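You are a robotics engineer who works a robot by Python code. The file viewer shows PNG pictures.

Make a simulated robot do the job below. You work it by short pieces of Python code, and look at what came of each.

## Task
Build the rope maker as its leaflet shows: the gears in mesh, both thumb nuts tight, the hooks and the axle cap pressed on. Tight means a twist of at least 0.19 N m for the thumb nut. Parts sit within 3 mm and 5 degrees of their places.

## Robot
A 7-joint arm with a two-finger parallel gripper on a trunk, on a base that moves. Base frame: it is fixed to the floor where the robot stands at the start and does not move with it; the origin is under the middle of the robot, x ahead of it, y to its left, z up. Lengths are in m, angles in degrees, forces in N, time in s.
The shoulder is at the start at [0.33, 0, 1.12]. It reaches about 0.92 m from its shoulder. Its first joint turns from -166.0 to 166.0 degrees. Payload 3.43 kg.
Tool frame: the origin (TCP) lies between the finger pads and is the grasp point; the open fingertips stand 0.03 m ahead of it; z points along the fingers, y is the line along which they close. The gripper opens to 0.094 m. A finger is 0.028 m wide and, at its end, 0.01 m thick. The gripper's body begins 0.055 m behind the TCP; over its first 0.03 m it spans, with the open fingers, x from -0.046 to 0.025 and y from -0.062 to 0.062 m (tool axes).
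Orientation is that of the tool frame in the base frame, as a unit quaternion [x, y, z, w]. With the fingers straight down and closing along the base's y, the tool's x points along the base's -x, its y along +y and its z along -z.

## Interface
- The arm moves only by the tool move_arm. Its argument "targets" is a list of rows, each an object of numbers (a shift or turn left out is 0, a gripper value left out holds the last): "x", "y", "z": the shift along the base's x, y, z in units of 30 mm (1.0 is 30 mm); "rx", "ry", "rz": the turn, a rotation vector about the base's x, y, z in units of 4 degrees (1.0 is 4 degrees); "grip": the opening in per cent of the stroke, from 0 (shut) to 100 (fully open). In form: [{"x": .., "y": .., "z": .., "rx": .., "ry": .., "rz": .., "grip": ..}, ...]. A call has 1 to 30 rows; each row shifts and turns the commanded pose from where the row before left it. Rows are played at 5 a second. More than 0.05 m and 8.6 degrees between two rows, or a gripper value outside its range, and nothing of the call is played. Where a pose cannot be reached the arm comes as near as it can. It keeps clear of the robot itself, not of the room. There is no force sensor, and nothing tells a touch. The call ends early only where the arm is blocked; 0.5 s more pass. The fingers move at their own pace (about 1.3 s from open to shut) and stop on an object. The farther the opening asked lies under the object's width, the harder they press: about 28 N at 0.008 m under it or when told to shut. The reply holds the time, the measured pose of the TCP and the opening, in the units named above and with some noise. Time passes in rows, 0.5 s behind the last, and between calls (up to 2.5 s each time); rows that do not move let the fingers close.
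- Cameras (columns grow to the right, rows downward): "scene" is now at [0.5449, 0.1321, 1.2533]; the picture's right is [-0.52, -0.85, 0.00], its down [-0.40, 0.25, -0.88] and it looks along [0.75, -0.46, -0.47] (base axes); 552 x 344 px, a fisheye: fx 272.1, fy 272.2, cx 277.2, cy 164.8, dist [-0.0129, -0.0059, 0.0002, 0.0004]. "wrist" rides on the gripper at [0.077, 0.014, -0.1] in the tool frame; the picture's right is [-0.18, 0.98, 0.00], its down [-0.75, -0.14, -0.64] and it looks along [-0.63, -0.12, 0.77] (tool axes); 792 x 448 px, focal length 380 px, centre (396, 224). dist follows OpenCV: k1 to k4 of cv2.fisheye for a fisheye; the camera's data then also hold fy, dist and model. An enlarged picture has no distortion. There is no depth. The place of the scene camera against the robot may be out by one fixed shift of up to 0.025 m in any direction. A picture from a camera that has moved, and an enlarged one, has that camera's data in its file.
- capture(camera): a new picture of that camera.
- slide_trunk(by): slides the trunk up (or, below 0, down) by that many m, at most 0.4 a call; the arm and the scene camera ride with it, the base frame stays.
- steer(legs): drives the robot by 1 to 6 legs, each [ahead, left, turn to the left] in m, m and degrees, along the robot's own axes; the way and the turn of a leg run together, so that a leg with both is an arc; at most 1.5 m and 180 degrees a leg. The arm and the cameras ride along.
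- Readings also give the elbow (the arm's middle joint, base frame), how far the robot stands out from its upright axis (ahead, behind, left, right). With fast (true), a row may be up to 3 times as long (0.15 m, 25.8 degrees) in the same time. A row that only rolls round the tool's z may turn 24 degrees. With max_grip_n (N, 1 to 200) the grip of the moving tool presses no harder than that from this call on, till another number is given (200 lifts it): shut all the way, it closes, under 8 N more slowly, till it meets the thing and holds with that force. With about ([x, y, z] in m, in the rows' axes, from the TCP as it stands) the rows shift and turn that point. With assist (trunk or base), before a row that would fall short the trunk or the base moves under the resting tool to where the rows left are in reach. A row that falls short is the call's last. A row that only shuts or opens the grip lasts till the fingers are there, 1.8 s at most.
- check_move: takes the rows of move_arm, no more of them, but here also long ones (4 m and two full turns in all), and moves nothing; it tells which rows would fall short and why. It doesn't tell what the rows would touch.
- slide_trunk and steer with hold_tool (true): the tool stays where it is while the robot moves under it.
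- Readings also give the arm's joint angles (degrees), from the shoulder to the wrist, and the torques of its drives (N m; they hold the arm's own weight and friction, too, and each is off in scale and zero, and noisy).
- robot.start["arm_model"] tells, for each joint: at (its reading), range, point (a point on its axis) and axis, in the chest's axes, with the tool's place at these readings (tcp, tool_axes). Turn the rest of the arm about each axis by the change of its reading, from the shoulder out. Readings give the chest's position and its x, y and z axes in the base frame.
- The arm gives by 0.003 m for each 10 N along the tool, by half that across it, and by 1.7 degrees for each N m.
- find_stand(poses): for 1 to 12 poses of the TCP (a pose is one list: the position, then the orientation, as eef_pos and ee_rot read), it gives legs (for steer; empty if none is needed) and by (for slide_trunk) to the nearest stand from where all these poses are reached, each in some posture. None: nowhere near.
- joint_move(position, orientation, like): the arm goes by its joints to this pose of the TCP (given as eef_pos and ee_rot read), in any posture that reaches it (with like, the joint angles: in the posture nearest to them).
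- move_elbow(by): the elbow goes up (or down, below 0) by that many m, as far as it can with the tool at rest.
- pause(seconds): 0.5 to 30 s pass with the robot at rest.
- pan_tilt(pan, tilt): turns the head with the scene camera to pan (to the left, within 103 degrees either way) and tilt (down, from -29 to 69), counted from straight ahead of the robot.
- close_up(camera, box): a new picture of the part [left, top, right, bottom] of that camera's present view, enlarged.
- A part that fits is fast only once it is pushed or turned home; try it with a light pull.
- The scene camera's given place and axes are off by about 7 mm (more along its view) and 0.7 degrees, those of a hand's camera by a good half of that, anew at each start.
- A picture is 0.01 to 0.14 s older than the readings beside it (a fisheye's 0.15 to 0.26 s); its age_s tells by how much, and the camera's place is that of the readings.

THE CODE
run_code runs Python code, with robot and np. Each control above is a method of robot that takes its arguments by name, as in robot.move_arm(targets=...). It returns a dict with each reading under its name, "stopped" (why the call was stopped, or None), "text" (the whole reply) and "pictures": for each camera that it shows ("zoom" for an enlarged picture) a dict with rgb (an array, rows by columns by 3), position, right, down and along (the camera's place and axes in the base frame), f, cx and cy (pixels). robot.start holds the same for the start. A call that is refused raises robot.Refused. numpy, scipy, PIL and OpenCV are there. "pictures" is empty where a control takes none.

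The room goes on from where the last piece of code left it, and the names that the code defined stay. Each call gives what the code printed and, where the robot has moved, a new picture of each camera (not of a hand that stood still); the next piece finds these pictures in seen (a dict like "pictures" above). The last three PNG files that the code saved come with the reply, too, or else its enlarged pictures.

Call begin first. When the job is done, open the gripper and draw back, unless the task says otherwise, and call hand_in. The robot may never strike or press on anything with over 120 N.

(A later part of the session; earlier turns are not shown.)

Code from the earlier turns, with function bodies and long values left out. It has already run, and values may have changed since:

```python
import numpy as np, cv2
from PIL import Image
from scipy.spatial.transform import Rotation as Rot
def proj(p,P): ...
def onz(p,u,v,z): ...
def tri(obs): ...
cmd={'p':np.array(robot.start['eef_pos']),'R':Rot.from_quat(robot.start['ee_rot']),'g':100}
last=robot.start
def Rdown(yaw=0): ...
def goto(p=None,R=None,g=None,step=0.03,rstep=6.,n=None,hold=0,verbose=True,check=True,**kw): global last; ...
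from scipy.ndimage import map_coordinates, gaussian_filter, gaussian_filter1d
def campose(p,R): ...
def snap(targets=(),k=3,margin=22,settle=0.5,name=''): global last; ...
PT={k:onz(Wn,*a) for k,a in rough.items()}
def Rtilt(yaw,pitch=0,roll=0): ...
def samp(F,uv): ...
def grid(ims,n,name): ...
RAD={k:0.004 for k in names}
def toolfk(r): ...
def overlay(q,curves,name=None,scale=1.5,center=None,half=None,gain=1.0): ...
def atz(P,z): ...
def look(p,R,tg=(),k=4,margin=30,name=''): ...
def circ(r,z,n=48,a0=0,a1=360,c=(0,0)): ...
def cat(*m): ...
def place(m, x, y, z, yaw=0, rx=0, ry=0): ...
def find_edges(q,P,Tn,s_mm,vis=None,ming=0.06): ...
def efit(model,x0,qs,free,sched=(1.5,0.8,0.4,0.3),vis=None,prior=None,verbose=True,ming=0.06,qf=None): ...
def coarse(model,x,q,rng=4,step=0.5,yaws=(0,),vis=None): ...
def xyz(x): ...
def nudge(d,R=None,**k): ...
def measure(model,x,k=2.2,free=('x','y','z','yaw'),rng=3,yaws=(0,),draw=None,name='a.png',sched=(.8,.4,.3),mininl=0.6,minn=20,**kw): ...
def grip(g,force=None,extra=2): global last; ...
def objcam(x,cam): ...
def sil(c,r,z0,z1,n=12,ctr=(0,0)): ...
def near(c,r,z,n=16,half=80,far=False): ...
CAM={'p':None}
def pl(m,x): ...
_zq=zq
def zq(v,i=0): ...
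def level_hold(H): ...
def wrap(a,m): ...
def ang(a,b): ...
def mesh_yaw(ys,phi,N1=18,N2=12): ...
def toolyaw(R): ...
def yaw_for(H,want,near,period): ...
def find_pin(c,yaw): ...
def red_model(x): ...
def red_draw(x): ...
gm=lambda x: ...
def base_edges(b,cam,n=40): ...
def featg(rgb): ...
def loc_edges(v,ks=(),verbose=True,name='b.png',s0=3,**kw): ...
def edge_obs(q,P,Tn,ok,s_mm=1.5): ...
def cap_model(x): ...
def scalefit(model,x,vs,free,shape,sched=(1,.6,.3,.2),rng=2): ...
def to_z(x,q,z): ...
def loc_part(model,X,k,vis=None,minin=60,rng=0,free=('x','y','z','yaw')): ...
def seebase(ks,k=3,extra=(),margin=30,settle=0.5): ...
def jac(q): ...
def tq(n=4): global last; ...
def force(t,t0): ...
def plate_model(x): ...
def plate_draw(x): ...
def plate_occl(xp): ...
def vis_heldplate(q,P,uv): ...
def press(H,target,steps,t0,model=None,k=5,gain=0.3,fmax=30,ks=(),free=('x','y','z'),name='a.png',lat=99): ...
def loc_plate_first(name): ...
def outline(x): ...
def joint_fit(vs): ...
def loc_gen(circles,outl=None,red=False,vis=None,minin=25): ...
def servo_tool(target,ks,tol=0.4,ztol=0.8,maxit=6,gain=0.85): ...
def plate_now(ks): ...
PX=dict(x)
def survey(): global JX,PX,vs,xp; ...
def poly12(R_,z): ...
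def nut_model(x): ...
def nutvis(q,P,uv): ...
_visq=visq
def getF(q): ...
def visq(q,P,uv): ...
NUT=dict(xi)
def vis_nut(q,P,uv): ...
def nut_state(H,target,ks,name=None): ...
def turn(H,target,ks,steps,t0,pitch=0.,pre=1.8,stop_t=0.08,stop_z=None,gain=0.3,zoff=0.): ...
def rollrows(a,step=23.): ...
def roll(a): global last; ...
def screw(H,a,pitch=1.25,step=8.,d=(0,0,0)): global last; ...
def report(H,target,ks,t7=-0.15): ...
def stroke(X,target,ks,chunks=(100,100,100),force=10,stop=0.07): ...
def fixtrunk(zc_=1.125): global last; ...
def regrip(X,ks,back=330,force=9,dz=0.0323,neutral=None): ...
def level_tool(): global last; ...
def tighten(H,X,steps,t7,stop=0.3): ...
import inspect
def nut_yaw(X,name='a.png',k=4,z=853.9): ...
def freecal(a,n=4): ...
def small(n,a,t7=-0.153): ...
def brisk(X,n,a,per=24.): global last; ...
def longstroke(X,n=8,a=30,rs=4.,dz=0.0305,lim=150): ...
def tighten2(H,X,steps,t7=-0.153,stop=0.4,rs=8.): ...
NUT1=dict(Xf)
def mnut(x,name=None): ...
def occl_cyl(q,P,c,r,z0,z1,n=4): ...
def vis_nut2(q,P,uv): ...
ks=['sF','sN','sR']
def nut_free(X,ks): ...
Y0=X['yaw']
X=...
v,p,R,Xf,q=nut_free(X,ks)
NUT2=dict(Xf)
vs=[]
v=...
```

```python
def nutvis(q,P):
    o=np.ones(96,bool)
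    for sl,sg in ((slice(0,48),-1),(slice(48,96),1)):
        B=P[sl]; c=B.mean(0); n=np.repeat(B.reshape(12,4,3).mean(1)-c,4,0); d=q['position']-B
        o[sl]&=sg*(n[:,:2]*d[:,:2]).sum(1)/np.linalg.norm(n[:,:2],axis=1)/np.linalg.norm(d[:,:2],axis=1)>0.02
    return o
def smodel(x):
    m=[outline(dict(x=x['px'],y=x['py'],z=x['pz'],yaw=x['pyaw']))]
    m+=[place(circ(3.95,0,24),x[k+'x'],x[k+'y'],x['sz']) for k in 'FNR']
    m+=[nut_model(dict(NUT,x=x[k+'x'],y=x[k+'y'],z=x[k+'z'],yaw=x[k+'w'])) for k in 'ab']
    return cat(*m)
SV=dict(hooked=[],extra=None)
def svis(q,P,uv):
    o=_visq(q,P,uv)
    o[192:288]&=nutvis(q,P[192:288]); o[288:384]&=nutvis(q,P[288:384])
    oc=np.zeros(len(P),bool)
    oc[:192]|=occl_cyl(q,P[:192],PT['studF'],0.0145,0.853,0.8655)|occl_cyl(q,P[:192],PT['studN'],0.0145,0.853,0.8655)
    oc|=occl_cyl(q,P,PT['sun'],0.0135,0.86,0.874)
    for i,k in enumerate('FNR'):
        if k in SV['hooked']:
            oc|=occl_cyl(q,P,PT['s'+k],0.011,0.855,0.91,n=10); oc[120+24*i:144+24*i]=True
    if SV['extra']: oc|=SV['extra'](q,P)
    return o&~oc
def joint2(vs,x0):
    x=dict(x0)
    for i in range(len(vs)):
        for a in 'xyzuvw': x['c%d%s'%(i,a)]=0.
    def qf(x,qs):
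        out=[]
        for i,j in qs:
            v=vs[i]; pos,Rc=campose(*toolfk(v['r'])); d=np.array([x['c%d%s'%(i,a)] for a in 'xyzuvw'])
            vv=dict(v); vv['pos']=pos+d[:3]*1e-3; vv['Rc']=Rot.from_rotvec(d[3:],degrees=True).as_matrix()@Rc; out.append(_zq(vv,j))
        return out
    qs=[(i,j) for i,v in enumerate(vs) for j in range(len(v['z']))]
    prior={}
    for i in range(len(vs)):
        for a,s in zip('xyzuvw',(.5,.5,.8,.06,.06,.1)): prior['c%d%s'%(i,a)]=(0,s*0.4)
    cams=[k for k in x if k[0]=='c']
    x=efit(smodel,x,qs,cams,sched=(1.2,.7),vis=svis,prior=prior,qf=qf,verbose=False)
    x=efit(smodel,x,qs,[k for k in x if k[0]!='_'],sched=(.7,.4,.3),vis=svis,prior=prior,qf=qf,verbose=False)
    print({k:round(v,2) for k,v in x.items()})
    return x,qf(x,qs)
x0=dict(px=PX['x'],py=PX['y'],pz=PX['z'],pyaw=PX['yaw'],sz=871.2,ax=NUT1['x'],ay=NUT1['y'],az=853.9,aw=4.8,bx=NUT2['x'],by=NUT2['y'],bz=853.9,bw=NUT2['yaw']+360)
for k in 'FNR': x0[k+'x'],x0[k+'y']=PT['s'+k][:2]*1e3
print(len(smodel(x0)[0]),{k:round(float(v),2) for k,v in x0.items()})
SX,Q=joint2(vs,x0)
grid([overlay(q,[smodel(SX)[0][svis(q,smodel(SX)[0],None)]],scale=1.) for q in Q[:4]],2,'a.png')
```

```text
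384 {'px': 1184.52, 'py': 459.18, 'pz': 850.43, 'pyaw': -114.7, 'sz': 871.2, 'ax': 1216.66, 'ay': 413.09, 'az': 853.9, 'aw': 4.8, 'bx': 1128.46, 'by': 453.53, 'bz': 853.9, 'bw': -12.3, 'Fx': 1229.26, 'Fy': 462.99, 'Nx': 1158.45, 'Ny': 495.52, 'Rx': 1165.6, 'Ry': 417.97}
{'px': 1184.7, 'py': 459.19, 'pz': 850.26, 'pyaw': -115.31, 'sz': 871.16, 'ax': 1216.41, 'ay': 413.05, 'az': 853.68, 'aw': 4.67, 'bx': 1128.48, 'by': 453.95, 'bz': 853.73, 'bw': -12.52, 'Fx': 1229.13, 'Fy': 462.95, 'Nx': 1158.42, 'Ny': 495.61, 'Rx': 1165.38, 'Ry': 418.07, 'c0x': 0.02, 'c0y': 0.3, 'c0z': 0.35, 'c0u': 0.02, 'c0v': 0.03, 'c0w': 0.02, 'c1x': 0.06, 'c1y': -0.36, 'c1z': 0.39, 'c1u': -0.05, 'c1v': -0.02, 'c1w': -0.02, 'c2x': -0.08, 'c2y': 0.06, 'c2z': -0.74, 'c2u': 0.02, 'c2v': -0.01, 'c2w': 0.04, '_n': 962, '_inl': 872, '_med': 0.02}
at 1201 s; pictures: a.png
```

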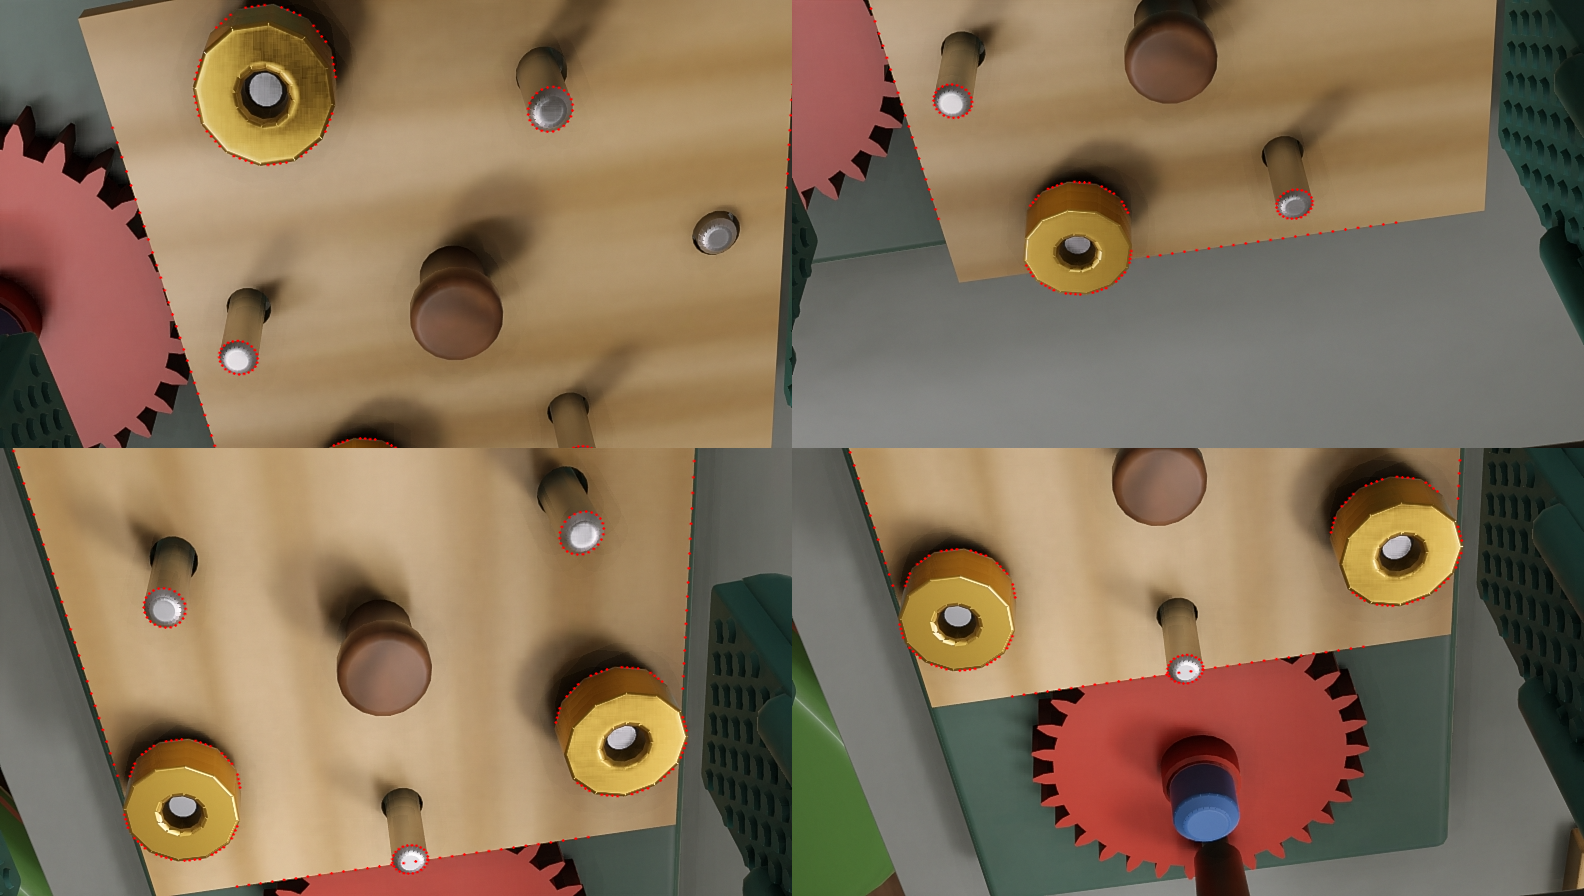

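```python
for k in 'FNR': PT['s'+k]=np.array([SX[k+'x'],SX[k+'y'],SX['sz']])/1e3
PT['studF']=np.array([SX['ax'],SX['ay'],861.4])/1e3; PT['studN']=np.array([SX['bx'],SX['by'],861.4])/1e3
PX.update(x=SX['px'],y=SX['py'],z=SX['pz'],yaw=SX['pyaw'])
def loc_s(v,ks=(),verbose=True,name='b.png',minin=60,**kw):
    pos,Rc=campose(*toolfk(v['r'])); v['pos'],v['Rc']=pos,Rc; M_=smodel(SX)
    def qf(x,qs):
        vv=dict(v); vv['pos']=pos+np.array([x['x'],x['y'],x['z']])*1e-3; vv['Rc']=Rot.from_rotvec([x['u'],x['v'],x['w']],degrees=True).as_matrix()@Rc
        return [_zq(vv,j) for j in qs]
    qs=list(range(len(v['z'])))+[None]
    x0=dict(x=0.,y=0.,z=0.,u=0.,v=0.,w=0.); x1=dict(x0)
    Q=qf(x0,qs); g=np.arange(-2,2.01,0.25); D=np.stack(np.meshgrid(g,g,[0.],indexing='ij'),-1).reshape(-1,1,3); S=0
    for q in Q:
        F=getF(q); G=np.sqrt(sum(cv2.Sobel(F[...,c],cv2.CV_32F,1,0)**2+cv2.Sobel(F[...,c],cv2.CV_32F,0,1)**2 for c in range(3))); G=gaussian_filter(np.minimum(G,4),1.2)
        P=M_[0][svis(q,M_[0],None)]; uv=proj(q,P); Hh,Ww=G.shape; P=P[(uv[:,0]>10)&(uv[:,0]<Ww-10)&(uv[:,1]>10)&(uv[:,1]<Hh-10)]
        if len(P): S=S+samp(G,proj(q,P-D*1e-3)).sum(1)
    i=np.argmax(S); x1['x'],x1['y']=D[i,0,:2]; best=None
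    for xs in (x1,x0):
        x=efit(lambda x:M_,xs,qs,list('xyzuvw'),sched=(.7,.4,.3),vis=svis,prior=dict(z=(0,.5),u=(0,.03),v=(0,.03),w=(0,.1)),qf=qf,verbose=verbose)
        if best is None or x['_inl']>best['_inl']: best=x
        if x['_inl']>0.8*x['_n']: break
    x=best; Q=qf(x,qs); v['pos']=Q[0]['position']; v['Rc']=np.c_[Q[0]['right'],Q[0]['down'],Q[0]['along']]; v['obs']={}; v['fit']=x
    if name: grid([overlay(q,[M_[0][svis(q,M_[0],None)]],scale=0.75) for q in Q],2,name)
    if x['_inl']<minin: raise RuntimeError('bad loc %d'%x['_inl'])
    return Q[0]['tool']
localize=loc_s
for v in vs: localize(v,name=None)
goto([1.19,0.42,1.0],Rdown(-100),g=50)
goto([1.16,0.1,1.0],Rdown(-80))
r=robot.pan_tilt(pan=-60,tilt=45); print(r['stopped'])
v=look([1.04,-0.04,0.95],Rdown(-80),[[1.04,-0.07,0.815]],k=4)
Image.fromarray(zq(v,0)['rgb']).save('a.png')
```

```text
{'x': 0.07, 'y': 0.34, 'z': 0.34, 'u': 0.01, 'v': 0.05, 'w': 0.02} sd [0.05 0.06 0.04 0.01 0.01 0.01] n 524 inl 332 med 0.052
{'x': 0.07, 'y': 0.34, 'z': 0.34, 'u': 0.01, 'v': 0.05, 'w': 0.02} sd [0.05 0.06 0.04 0.01 0.01 0.01] n 524 inl 332 med 0.052
{'x': 0.07, 'y': -0.39, 'z': 0.44, 'u': -0.04, 'v': -0.03, 'w': -0.03} sd [0.07 0.05 0.03 0.01 0.01 0.01] n 649 inl 441 med 0.041
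{'x': 0.07, 'y': -0.38, 'z': 0.44, 'u': -0.04, 'v': -0.03, 'w': -0.03} sd [0.07 0.05 0.03 0.01 0.01 0.01] n 649 inl 441 med 0.042
{'x': 0.04, 'y': 0.09, 'z': -0.86, 'u': 0.01, 'v': 0.02, 'w': 0.04} sd [0.05 0.05 0.04 0.01 0.01 0.01] n 578 inl 430 med 0.044
{'x': 0.04, 'y': 0.09, 'z': -0.86, 'u': 0.01, 'v': 0.02, 'w': 0.04} sd [0.05 0.05 0.04 0.01 0.01 0.01] n 578 inl 430 med 0.044
t=1204.7 p=[1.1906 0.4203 0.9998] dp(mm)=[ 0.6  0.3 -0.2] dR=[0.   0.   0.18] open=0.0472 q=[21.9, 100.8, -87.0, 96.8, -78.8, 91.7, -5.1] tq=[-0.31, 17.91, 10.38, 0.47, 0.66, 0.11, -0.14]
t=1207.4 p=[1.1598 0.1001 0.9993] dp(mm)=[-0.2  0.1 -0.7] dR=[ 0.35 -0.29  0.14] open=0.0472 q=[71.1, 95.6, -80.3, 112.0, -81.0, 96.5, -58.3] tq=[-0.53, 16.09, 9.56, 0.87, 0.54, 0.15, -0.12]
None
t=1211.4 p=[ 1.0391 -0.0413  0.953 ] dp(mm)=[-0.9 -1.3  3. ] dR=[-0.09  0.07 -0.02] open=0.0472 q=[102.0, 89.5, -82.6, 120.9, -86.6, 96.8, -81.0] tq=[-0.55, 15.21, 9.42, 1.43, 0.6, 0.08, -0.12]
at 1211 s; pictures: scene, wrist, a.png
```

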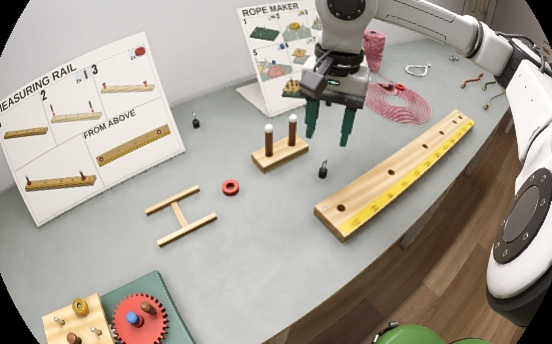

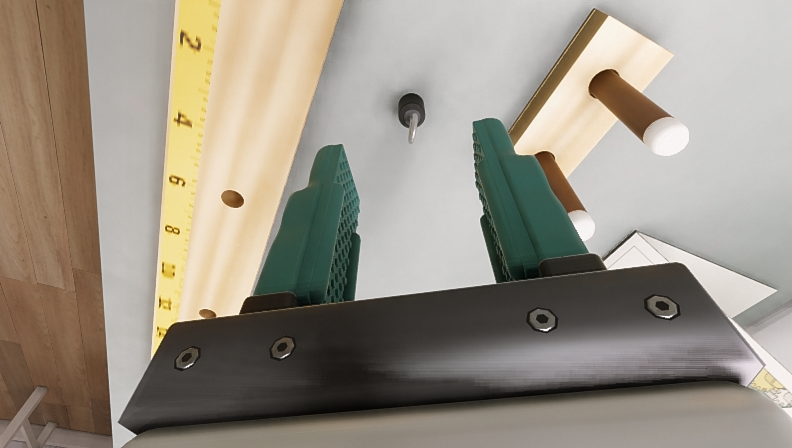

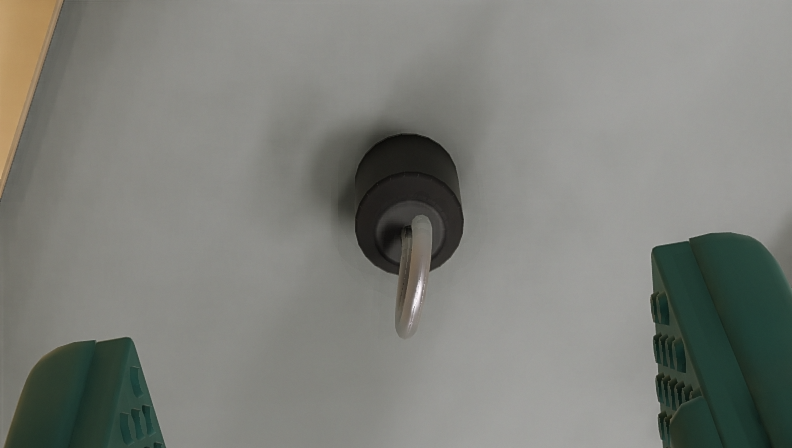

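```python
hv=[v]
hp=onz(zq(v,0),410,222,0.818); print(hp)
v=look([hp[0]+0.005,hp[1]+0.085,0.945],Rdown(-105),[atz(hp,0.82)],k=5); hv.append(v)
v=look([hp[0]-0.03,hp[1]+0.02,0.95],Rdown(-30),[atz(hp,0.82)],k=5); hv.append(v)
r=robot.close_up(camera='scene',box=[300,150,348,186])
grid([zq(v,0)['rgb'] for v in hv[1:]],2,'a.png')
Image.fromarray(r['pictures']['zoom']['rgb']).save('b.png')
```

```text
[ 1.0422 -0.0684  0.818 ]
t=1213.3 p=[1.0474 0.0169 0.9457] dp(mm)=[0.2 0.3 0.7] dR=[ 0.05 -0.25  0.14] open=0.0472 q=[95.9, 90.1, -84.1, 127.0, -86.5, 94.5, -44.1] tq=[-0.32, 13.76, 8.98, 1.32, 0.6, 0.07, -0.18]
t=1216.8 p=[ 1.0122 -0.049   0.9511] dp(mm)=[ 0.  -0.6  1.1] dR=[0.14 0.08 0.23] open=0.0472 q=[107.1, 88.7, -82.8, 123.5, -86.8, 96.6, -133.8] tq=[-0.38, 14.55, 9.31, 1.53, 0.6, 0.08, -0.12]
at 1217 s; pictures: scene, wrist, a.png, b.png
```

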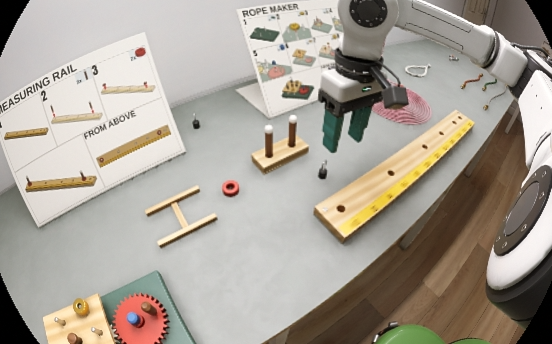

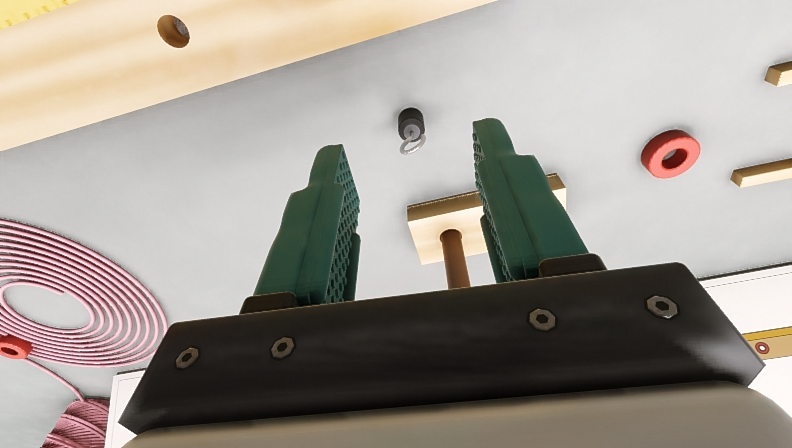

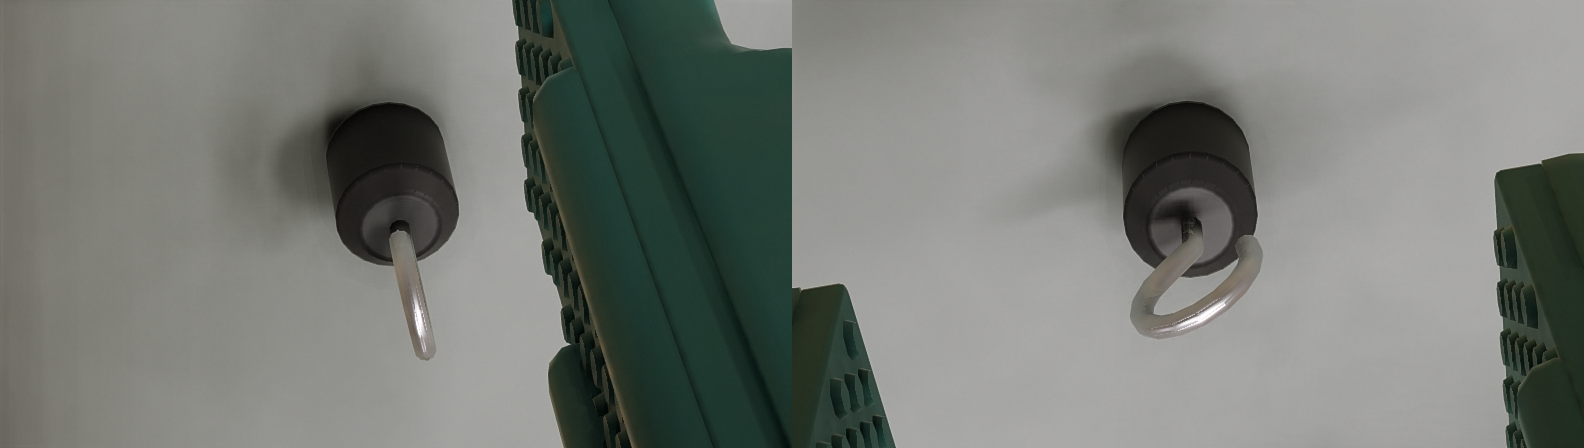

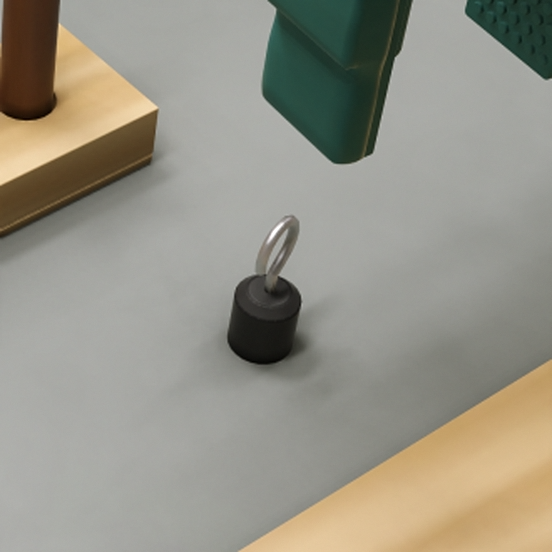

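```python
def hook_model(x):
    c=objcam(x,CAM['p'])
    return pl(cat(near(c,x['r'],x['h0'],20,72),near(c,x['r'],x['h'],20,70),near(c,x['r'],x['h'],20,75,far=True),sil(c,x['r'],2.5,x['h']-2.5,8)),x)
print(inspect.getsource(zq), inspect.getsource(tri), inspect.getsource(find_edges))
qs=[zq(v,0) for v in hv]
# triangulate ring top and stem foot
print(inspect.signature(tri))
res=[]
for i,v in enumerate(hv):
    q=zq(v,0); x=dict(x=hp[0]*1e3,y=hp[1]*1e3,z=800.,r=9.,h0=0.3,h=16.,yaw=0,rx=0,ry=0)
    x=coarse(hook_model,x,q,rng=4)
    x=efit(hook_model,x,[q],['x','y','r','h'],sched=(1.5,.8,.4,.3)); res.append(overlay(q,[hook_model(x)[0]],scale=2,center=xyz(x)+[0,0,0.02],half=150,gain=1.5))
grid(res,3,'a.png')
```

```text
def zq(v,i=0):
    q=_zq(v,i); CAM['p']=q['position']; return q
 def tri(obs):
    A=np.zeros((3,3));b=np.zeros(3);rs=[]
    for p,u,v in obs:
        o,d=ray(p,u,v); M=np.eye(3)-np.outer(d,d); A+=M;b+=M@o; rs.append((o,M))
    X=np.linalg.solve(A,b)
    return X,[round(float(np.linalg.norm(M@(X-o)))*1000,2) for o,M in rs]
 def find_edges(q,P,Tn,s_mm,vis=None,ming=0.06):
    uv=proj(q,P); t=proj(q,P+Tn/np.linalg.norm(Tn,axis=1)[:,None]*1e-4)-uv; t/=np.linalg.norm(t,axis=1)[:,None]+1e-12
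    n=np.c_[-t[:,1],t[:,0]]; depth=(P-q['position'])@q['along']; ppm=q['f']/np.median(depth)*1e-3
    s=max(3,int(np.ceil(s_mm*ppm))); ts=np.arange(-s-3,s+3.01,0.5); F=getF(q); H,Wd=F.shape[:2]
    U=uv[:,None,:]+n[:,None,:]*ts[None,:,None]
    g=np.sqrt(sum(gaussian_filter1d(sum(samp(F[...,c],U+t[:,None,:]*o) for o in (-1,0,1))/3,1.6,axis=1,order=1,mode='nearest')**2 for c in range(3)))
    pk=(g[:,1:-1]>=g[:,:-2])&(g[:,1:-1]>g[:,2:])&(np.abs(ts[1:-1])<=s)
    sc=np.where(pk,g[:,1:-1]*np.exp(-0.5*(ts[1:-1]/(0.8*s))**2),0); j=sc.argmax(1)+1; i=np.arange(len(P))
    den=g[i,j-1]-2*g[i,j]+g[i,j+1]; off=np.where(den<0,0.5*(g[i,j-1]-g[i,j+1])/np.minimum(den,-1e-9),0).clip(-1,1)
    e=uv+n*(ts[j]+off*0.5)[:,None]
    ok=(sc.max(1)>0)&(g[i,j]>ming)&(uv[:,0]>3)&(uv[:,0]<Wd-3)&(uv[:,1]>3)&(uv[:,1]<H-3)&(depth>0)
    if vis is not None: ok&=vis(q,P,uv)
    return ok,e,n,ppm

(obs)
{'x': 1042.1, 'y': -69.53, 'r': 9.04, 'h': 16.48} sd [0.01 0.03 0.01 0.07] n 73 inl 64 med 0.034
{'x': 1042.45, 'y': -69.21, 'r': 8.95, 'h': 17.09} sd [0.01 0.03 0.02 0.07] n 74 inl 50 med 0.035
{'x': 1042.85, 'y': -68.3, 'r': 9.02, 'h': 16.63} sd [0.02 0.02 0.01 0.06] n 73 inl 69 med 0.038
at 1217 s; pictures: a.png
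```

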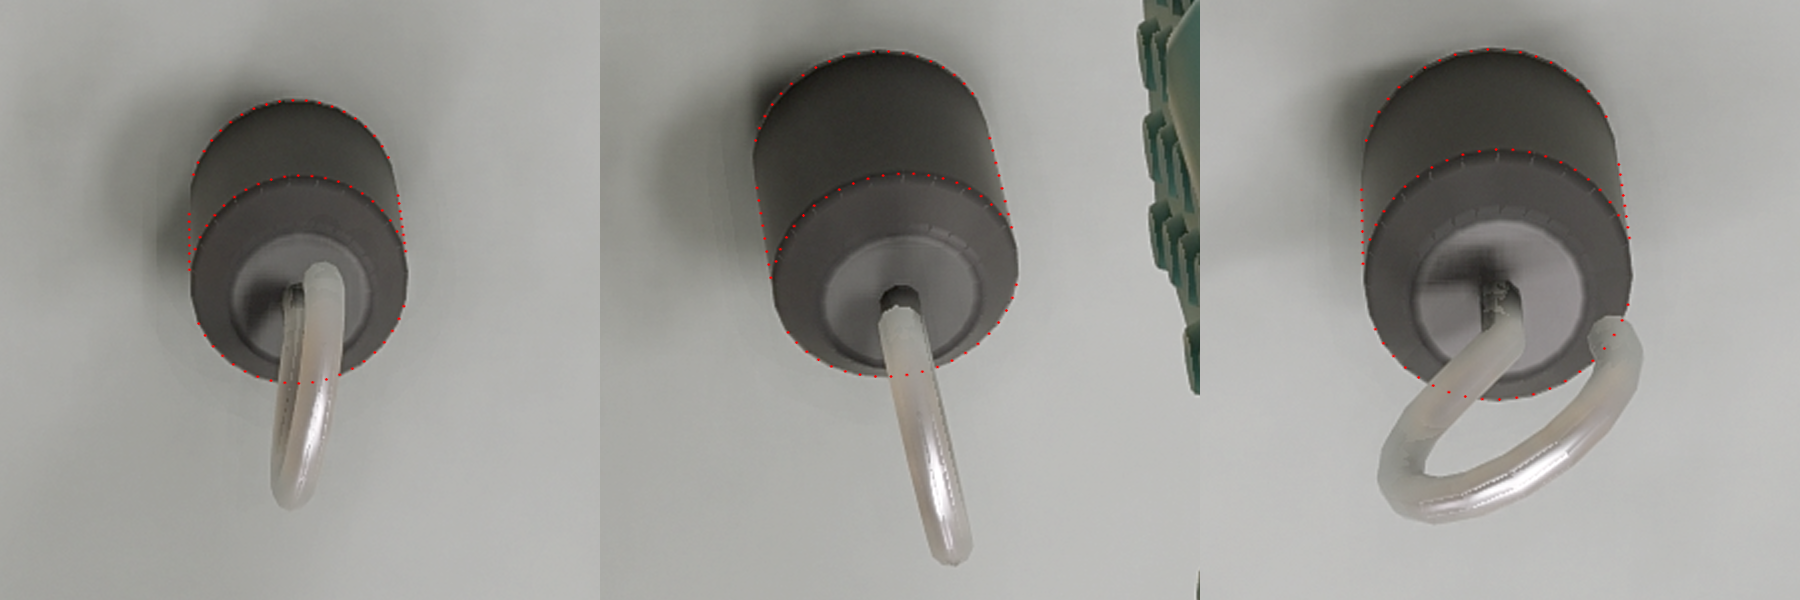

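```python
HOOK=dict(x=1042.4,y=-69.0,z=800.,r=9.,h0=0.3,h=16.6,yaw=0,rx=0,ry=0)
goto([1.02,-0.06,1.0],Rdown(-80))
goto([1.06,-0.34,1.0],Rdown(-80),g=100)
goto([1.07,-0.36,0.99],Rtilt(-75,0))
r=robot.capture(camera='wrist')
```

```text
t=1218.9 p=[ 1.0214 -0.0614  1.0007] dp(mm)=[ 1.4 -1.4  0.7] dR=[ 0.18 -0.15 -0.18] open=0.0472 q=[106.4, 95.2, -79.2, 119.4, -79.9, 96.7, -85.8] tq=[-0.46, 14.79, 9.3, 0.79, 0.6, 0.02, -0.14]
t=1221.5 p=[ 1.0608 -0.3414  1.002 ] dp(mm)=[ 0.8 -1.4  2. ] dR=[-0.05 -0.41 -0.18] open=0.0939 q=[95.9, 95.7, -84.3, 60.0, -87.7, 97.6, -135.6] tq=[-0.43, 22.95, 9.26, 1.55, 0.52, 0.05, -0.16]
t=1222.0 p=[ 1.0716 -0.3607  0.9892] dp(mm)=[ 1.6 -0.7 -0.8] dR=[ 0.02 -0.16 -0.05] open=0.0939 q=[92.3, 95.1, -85.2, 52.4, -88.6, 96.7, -144.8] tq=[-0.91, 24.06, 8.72, 1.71, 0.53, 0.03, -0.17]
at 1222 s; pictures: scene, wrist
```

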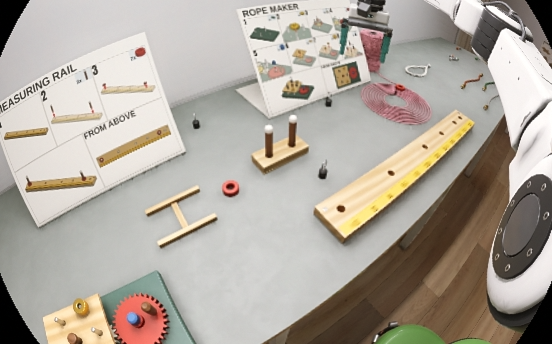

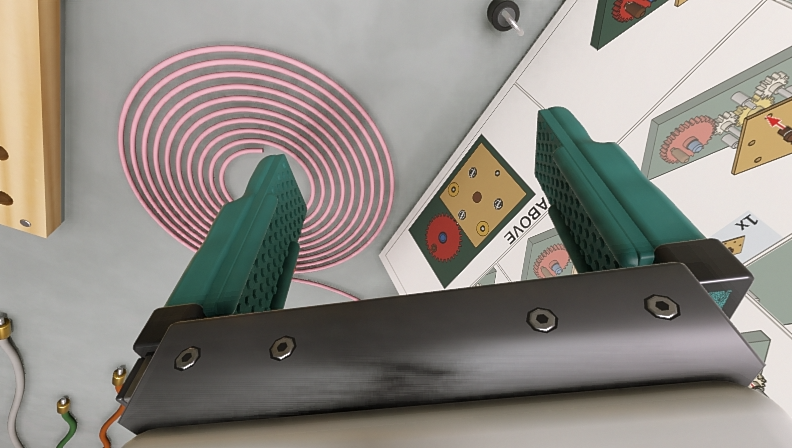

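```python
r=robot.close_up(camera='wrist',box=[390,120,570,300]); im=r['pictures']['zoom']['rgb']
Image.fromarray(im).rotate(128,expand=True,resample=Image.BICUBIC).save('a.png')
v=look([1.085,-0.25,1.0],Rdown(-75),[[1.125,-0.335,0.815]],k=3)
Image.fromarray(zq(v,0)['rgb']).save('b.png'); hv3=[v]
```

```text
t=1223.8 p=[ 1.0861 -0.2514  1.0006] dp(mm)=[ 1.1 -1.4  0.6] dR=[ 0.09 -0.07 -0.05] open=0.0939 q=[97.6, 95.6, -83.5, 78.5, -85.6, 97.5, -123.7] tq=[-0.42, 19.76, 10.21, 1.12, 0.59, 0.09, -0.17]
at 1224 s; pictures: scene, wrist, a.png, b.png
```

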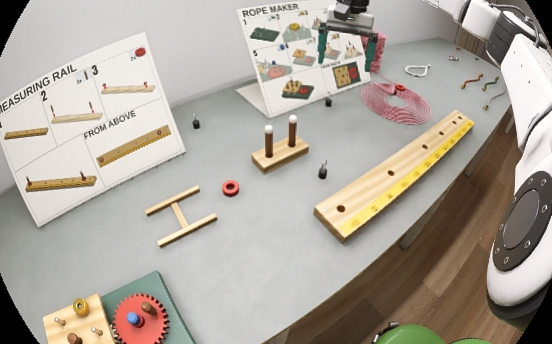

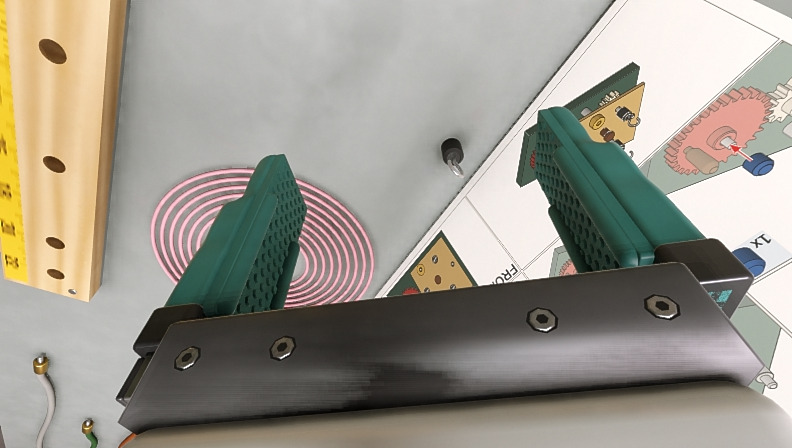

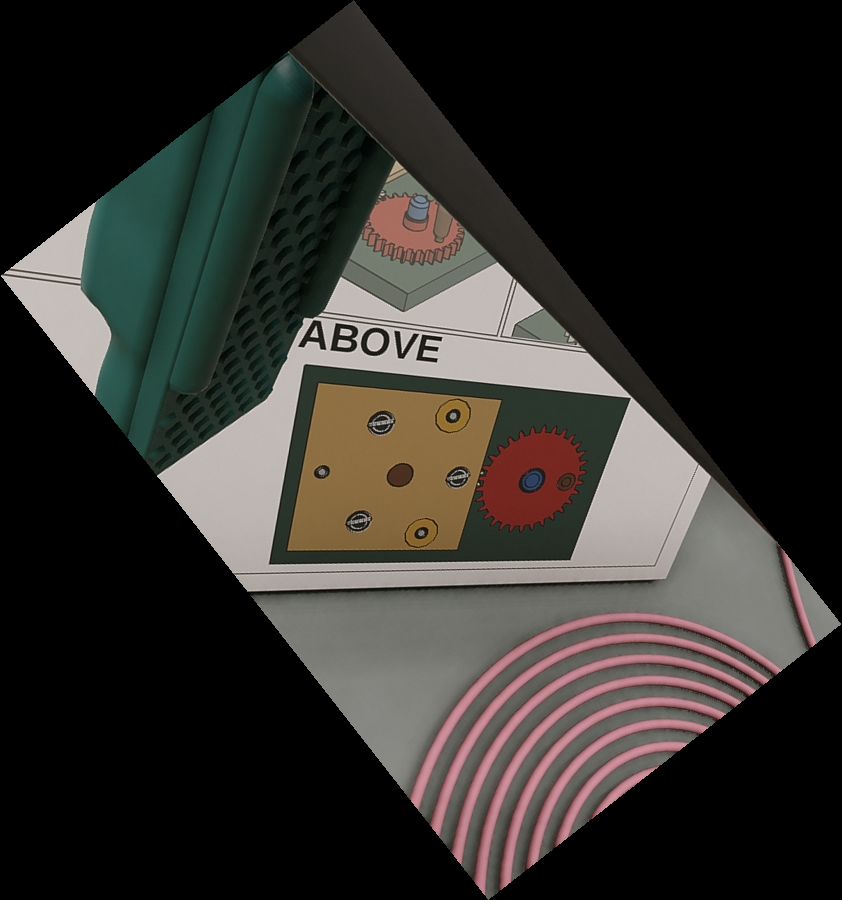

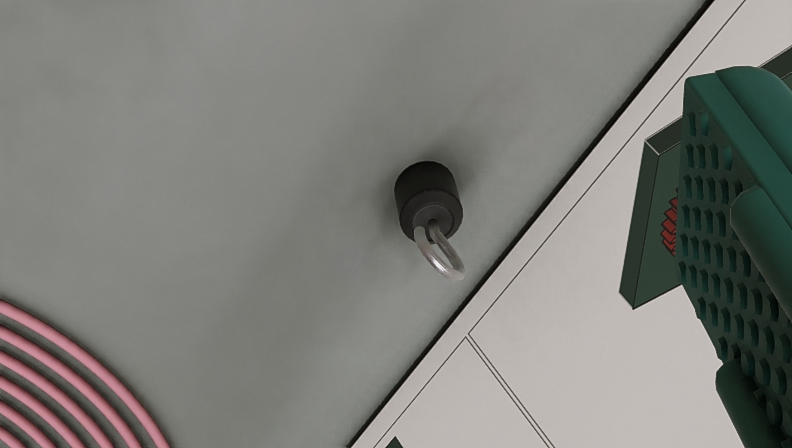

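```python
goto([1.12,-0.17,1.0],Rdown(-80),g=100)
r=robot.capture(camera='wrist'); im0=r['pictures']['wrist']['rgb']
P=onz(zq(hv3[0],None),590,125,0.84); vv=snap(()); vv['pos'],vv['Rc']=campose(*toolfk(vv['r'])); uv=proj(zq(vv,None),P); print(uv)
goto(g=45); grip(45)
r=robot.close_up(camera='wrist',box=[int(uv[0]-75),int(uv[1]-75),int(uv[0]+75),int(uv[1]+75)]); im=r['pictures']['zoom']['rgb']
Image.fromarray(im).rotate(125,expand=True,resample=Image.BICUBIC).resize((1200,1280)).save('a.png')
```

```text
t=1224.7 p=[ 1.1216 -0.1729  1.0006] dp(mm)=[ 1.6 -2.9  0.6] dR=[-0.18  0.15 -0.02] open=0.0939 q=[93.6, 95.9, -82.5, 88.4, -84.4, 97.6, -104.5] tq=[-0.2, 18.41, 10.29, 1.0, 0.67, 0.07, -0.17]
[527.4548 197.4002]
t=1226.4 p=[ 1.1216 -0.1728  1.001 ] dp(mm)=[ 1.6 -2.8  1. ] dR=[ 0.09 -0.07 -0.02] open=0.0427 q=[93.6, 95.9, -82.5, 88.3, -84.2, 97.7, -104.7] tq=[-0.25, 18.76, 10.47, 1.17, 0.6, 0.08, -0.16]
t=1227.1 p=[ 1.1216 -0.1728  1.001 ] dp(mm)=[ 1.6 -2.8  1. ] dR=[ 0.09 -0.07 -0.02] open=0.0427 q=[93.6, 95.9, -82.5, 88.3, -84.2, 97.7, -104.7] tq=[-0.34, 18.91, 10.34, 1.23, 0.6, 0.08, -0.15]
at 1227 s; pictures: scene, wrist, a.png
```

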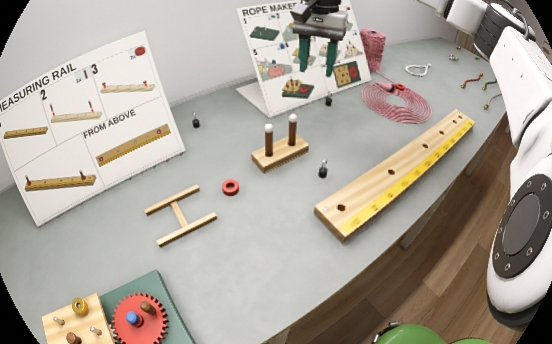

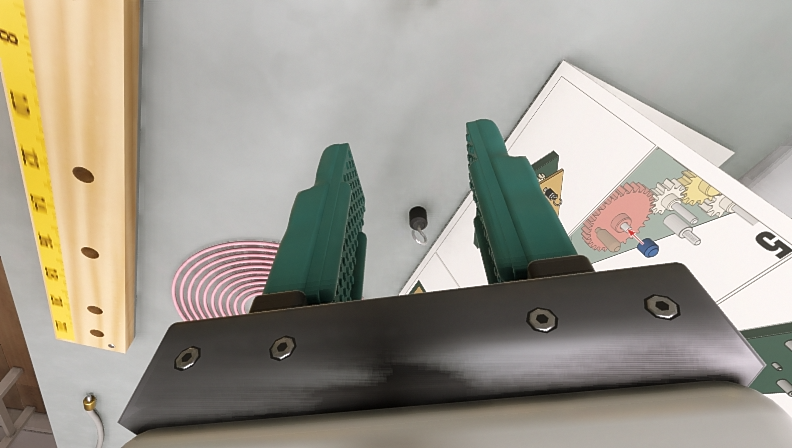

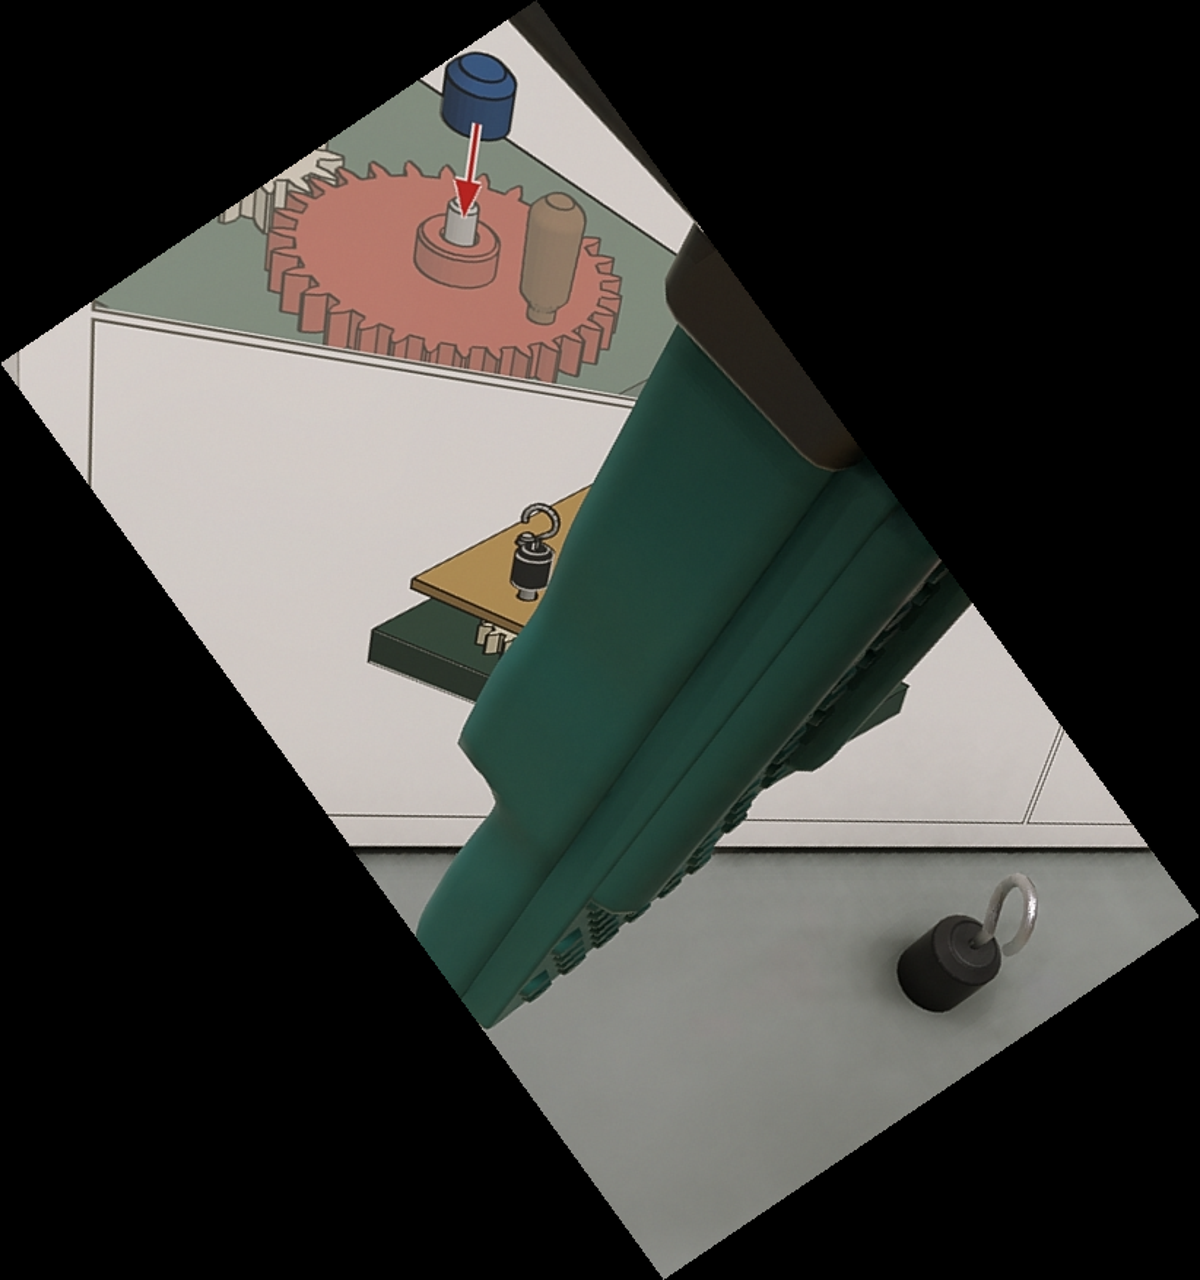

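```python
RING=dict(Rr=8.,zc=34.,w=1.5)
def ring_part(x,a0=-15,a1=235,n=26):
    c=objcam(x,CAM['p']); Rr,zc_,w=[x.get(k,RING[k]) for k in ('Rr','zc','w')]
    a=np.radians(np.linspace(a0,a1,n)); C=np.c_[Rr*np.cos(a),0*a,zc_+Rr*np.sin(a)]; T=np.c_[-np.sin(a),0*a,np.cos(a)]
    d=c-C; d/=np.linalg.norm(d,axis=1)[:,None]; N=np.cross(T,d); s=np.linalg.norm(N,axis=1); N/=s[:,None]
    return np.vstack([C+w*N,C-w*N]),np.vstack([T,T])
def ring_model(x): return pl(ring_part(x),x)
res=[]; xs=[dict(HOOK,x=1042.1,y=-69.53),dict(HOOK,x=1042.45,y=-69.21),dict(HOOK,x=1042.85,y=-68.3)]
q=zq(hv[2],0); x=dict(xs[2],yaw=80.,**RING)
best=None
for zc_ in (30,32,34,36):
  for yw in (70,80,90):
    xm=efit(ring_model,dict(x,zc=zc_,yaw=yw),[q],['Rr','zc','yaw','w'],sched=(1.5,.8,.4),verbose=False)
    if best is None or xm['_inl']>best['_inl']: best=xm
print(best)
for v,x in zip(hv,xs):
    q=zq(v,0); xx=dict(best,x=x['x'],y=x['y']); res.append(overlay(q,[ring_model(xx)[0]],scale=2,center=xyz(x)+[0,0,0.025],half=150,gain=1.5))
grid(res,3,'a.png')
```

```text
{'x': 1042.85, 'y': -68.3, 'z': 800.0, 'r': 9.0, 'h0': 0.3, 'h': 16.6, 'yaw': 81.0836861274809, 'rx': 0, 'ry': 0, 'Rr': 7.913415004303106, 'zc': 35.938344514806666, 'w': 1.4546651846925884, '_n': 52, '_inl': 45, '_med': 0.025516574055416366}
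at 1227 s; pictures: a.png
```

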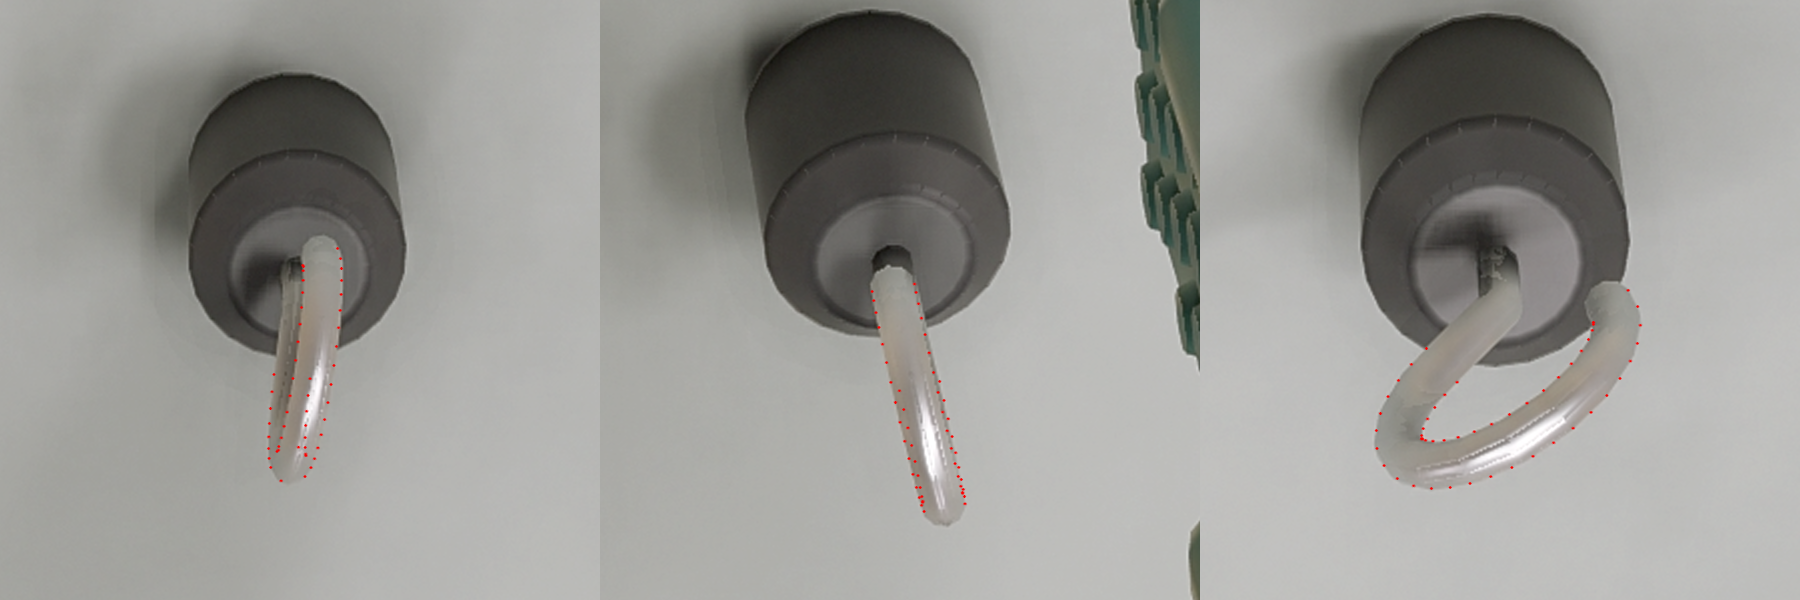

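```python
RING.update(Rr=7.91,zc=35.94,w=1.46)
def hookfull(x):
    c=objcam(x,CAM['p'])
    return pl(cat(near(c,x['r'],x['h0'],20,72),near(c,x['r'],x['h'],20,70),near(c,x['r'],x['h'],16,72,far=True),sil(c,x['r'],2.5,x['h']-2.5,8),ring_part(x,-10,200,18)),x)
HK2=dict(HOOK,yaw=81.)
# hook 3 from the earlier view
q=zq(hv3[0],0); h3=onz(q,431,215,0.8166); x=dict(HOOK,x=h3[0]*1e3,y=h3[1]*1e3)
x=coarse(hook_model,x,q,rng=4); x=efit(hook_model,x,[q],['x','y'],sched=(1.,.6,.4))
def ringyaw(x,q,step=15):
    out=[]
    for yw in range(0,360,step):
        try: xm=efit(ring_model,dict(x,yaw=float(yw)),[q],['yaw'],sched=(1.,.5),verbose=False,vis=visq); out.append(xm)
        except Exception: pass
    out.sort(key=lambda a:(-a['_inl'],a['_med'])); print([(round(a['yaw']%360,1),a['_inl']) for a in out[:6]]); return out[0]
HK3=ringyaw(x,q); overlay(q,[hookfull(HK3)[0]],'b.png',scale=3,center=xyz(x)+[0,0,0.02],half=110,gain=1.5); print(HK3)
goto([1.045,-0.075,1.0],Rdown(-99),g=36)
goto([1.0424,-0.069,0.92],step=0.015)
x,q=measure(hookfull,HK2,k=4,free=('x','y','yaw'),rng=3,mininl=0.4)
```

```text
{'x': 1134.33, 'y': -331.05} sd [0.02 0.02] n 74 inl 47 med 0.059
[(142.3, 33), (142.3, 33), (322.4, 26), (291.0, 17), (352.6, 12), (110.9, 12)]
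{'x': 1134.334436467919, 'y': -331.0500391607418, 'z': 800.0, 'r': 9.0, 'h0': 0.3, 'h': 16.6, 'yaw': 142.31038876972585, 'rx': 0, 'ry': 0, '_n': 51, '_inl': 33, '_med': 0.08833178218225272}
t=1228.6 p=[ 1.0448 -0.0758  1.0027] dp(mm)=[-0.2 -0.8  2.7] dR=[-0.16  0.01 -0.01] open=0.0338 q=[103.3, 96.6, -80.2, 114.1, -80.0, 96.2, -69.2] tq=[-0.68, 14.92, 9.52, 0.4, 0.66, 0.14, -0.18]
t=1230.3 p=[ 1.044  -0.0685  0.9209] dp(mm)=[1.6 0.5 0.9] dR=[-0.07  0.09 -0.01] open=0.0338 q=[103.5, 90.4, -88.6, 117.0, -89.0, 91.1, -67.7] tq=[-0.6, 15.06, 9.86, 1.65, 0.56, 0.05, -0.13]
{'x': 1042.55, 'y': -68.84, 'yaw': 81.26} sd [0.01 0.01 0.12] n 107 inl 95 med 0.031
in tool [ -0.3   -1.15 121.24] open 0.0338 nvis 108
at 1231 s; pictures: scene, wrist, b.png, a.png
```

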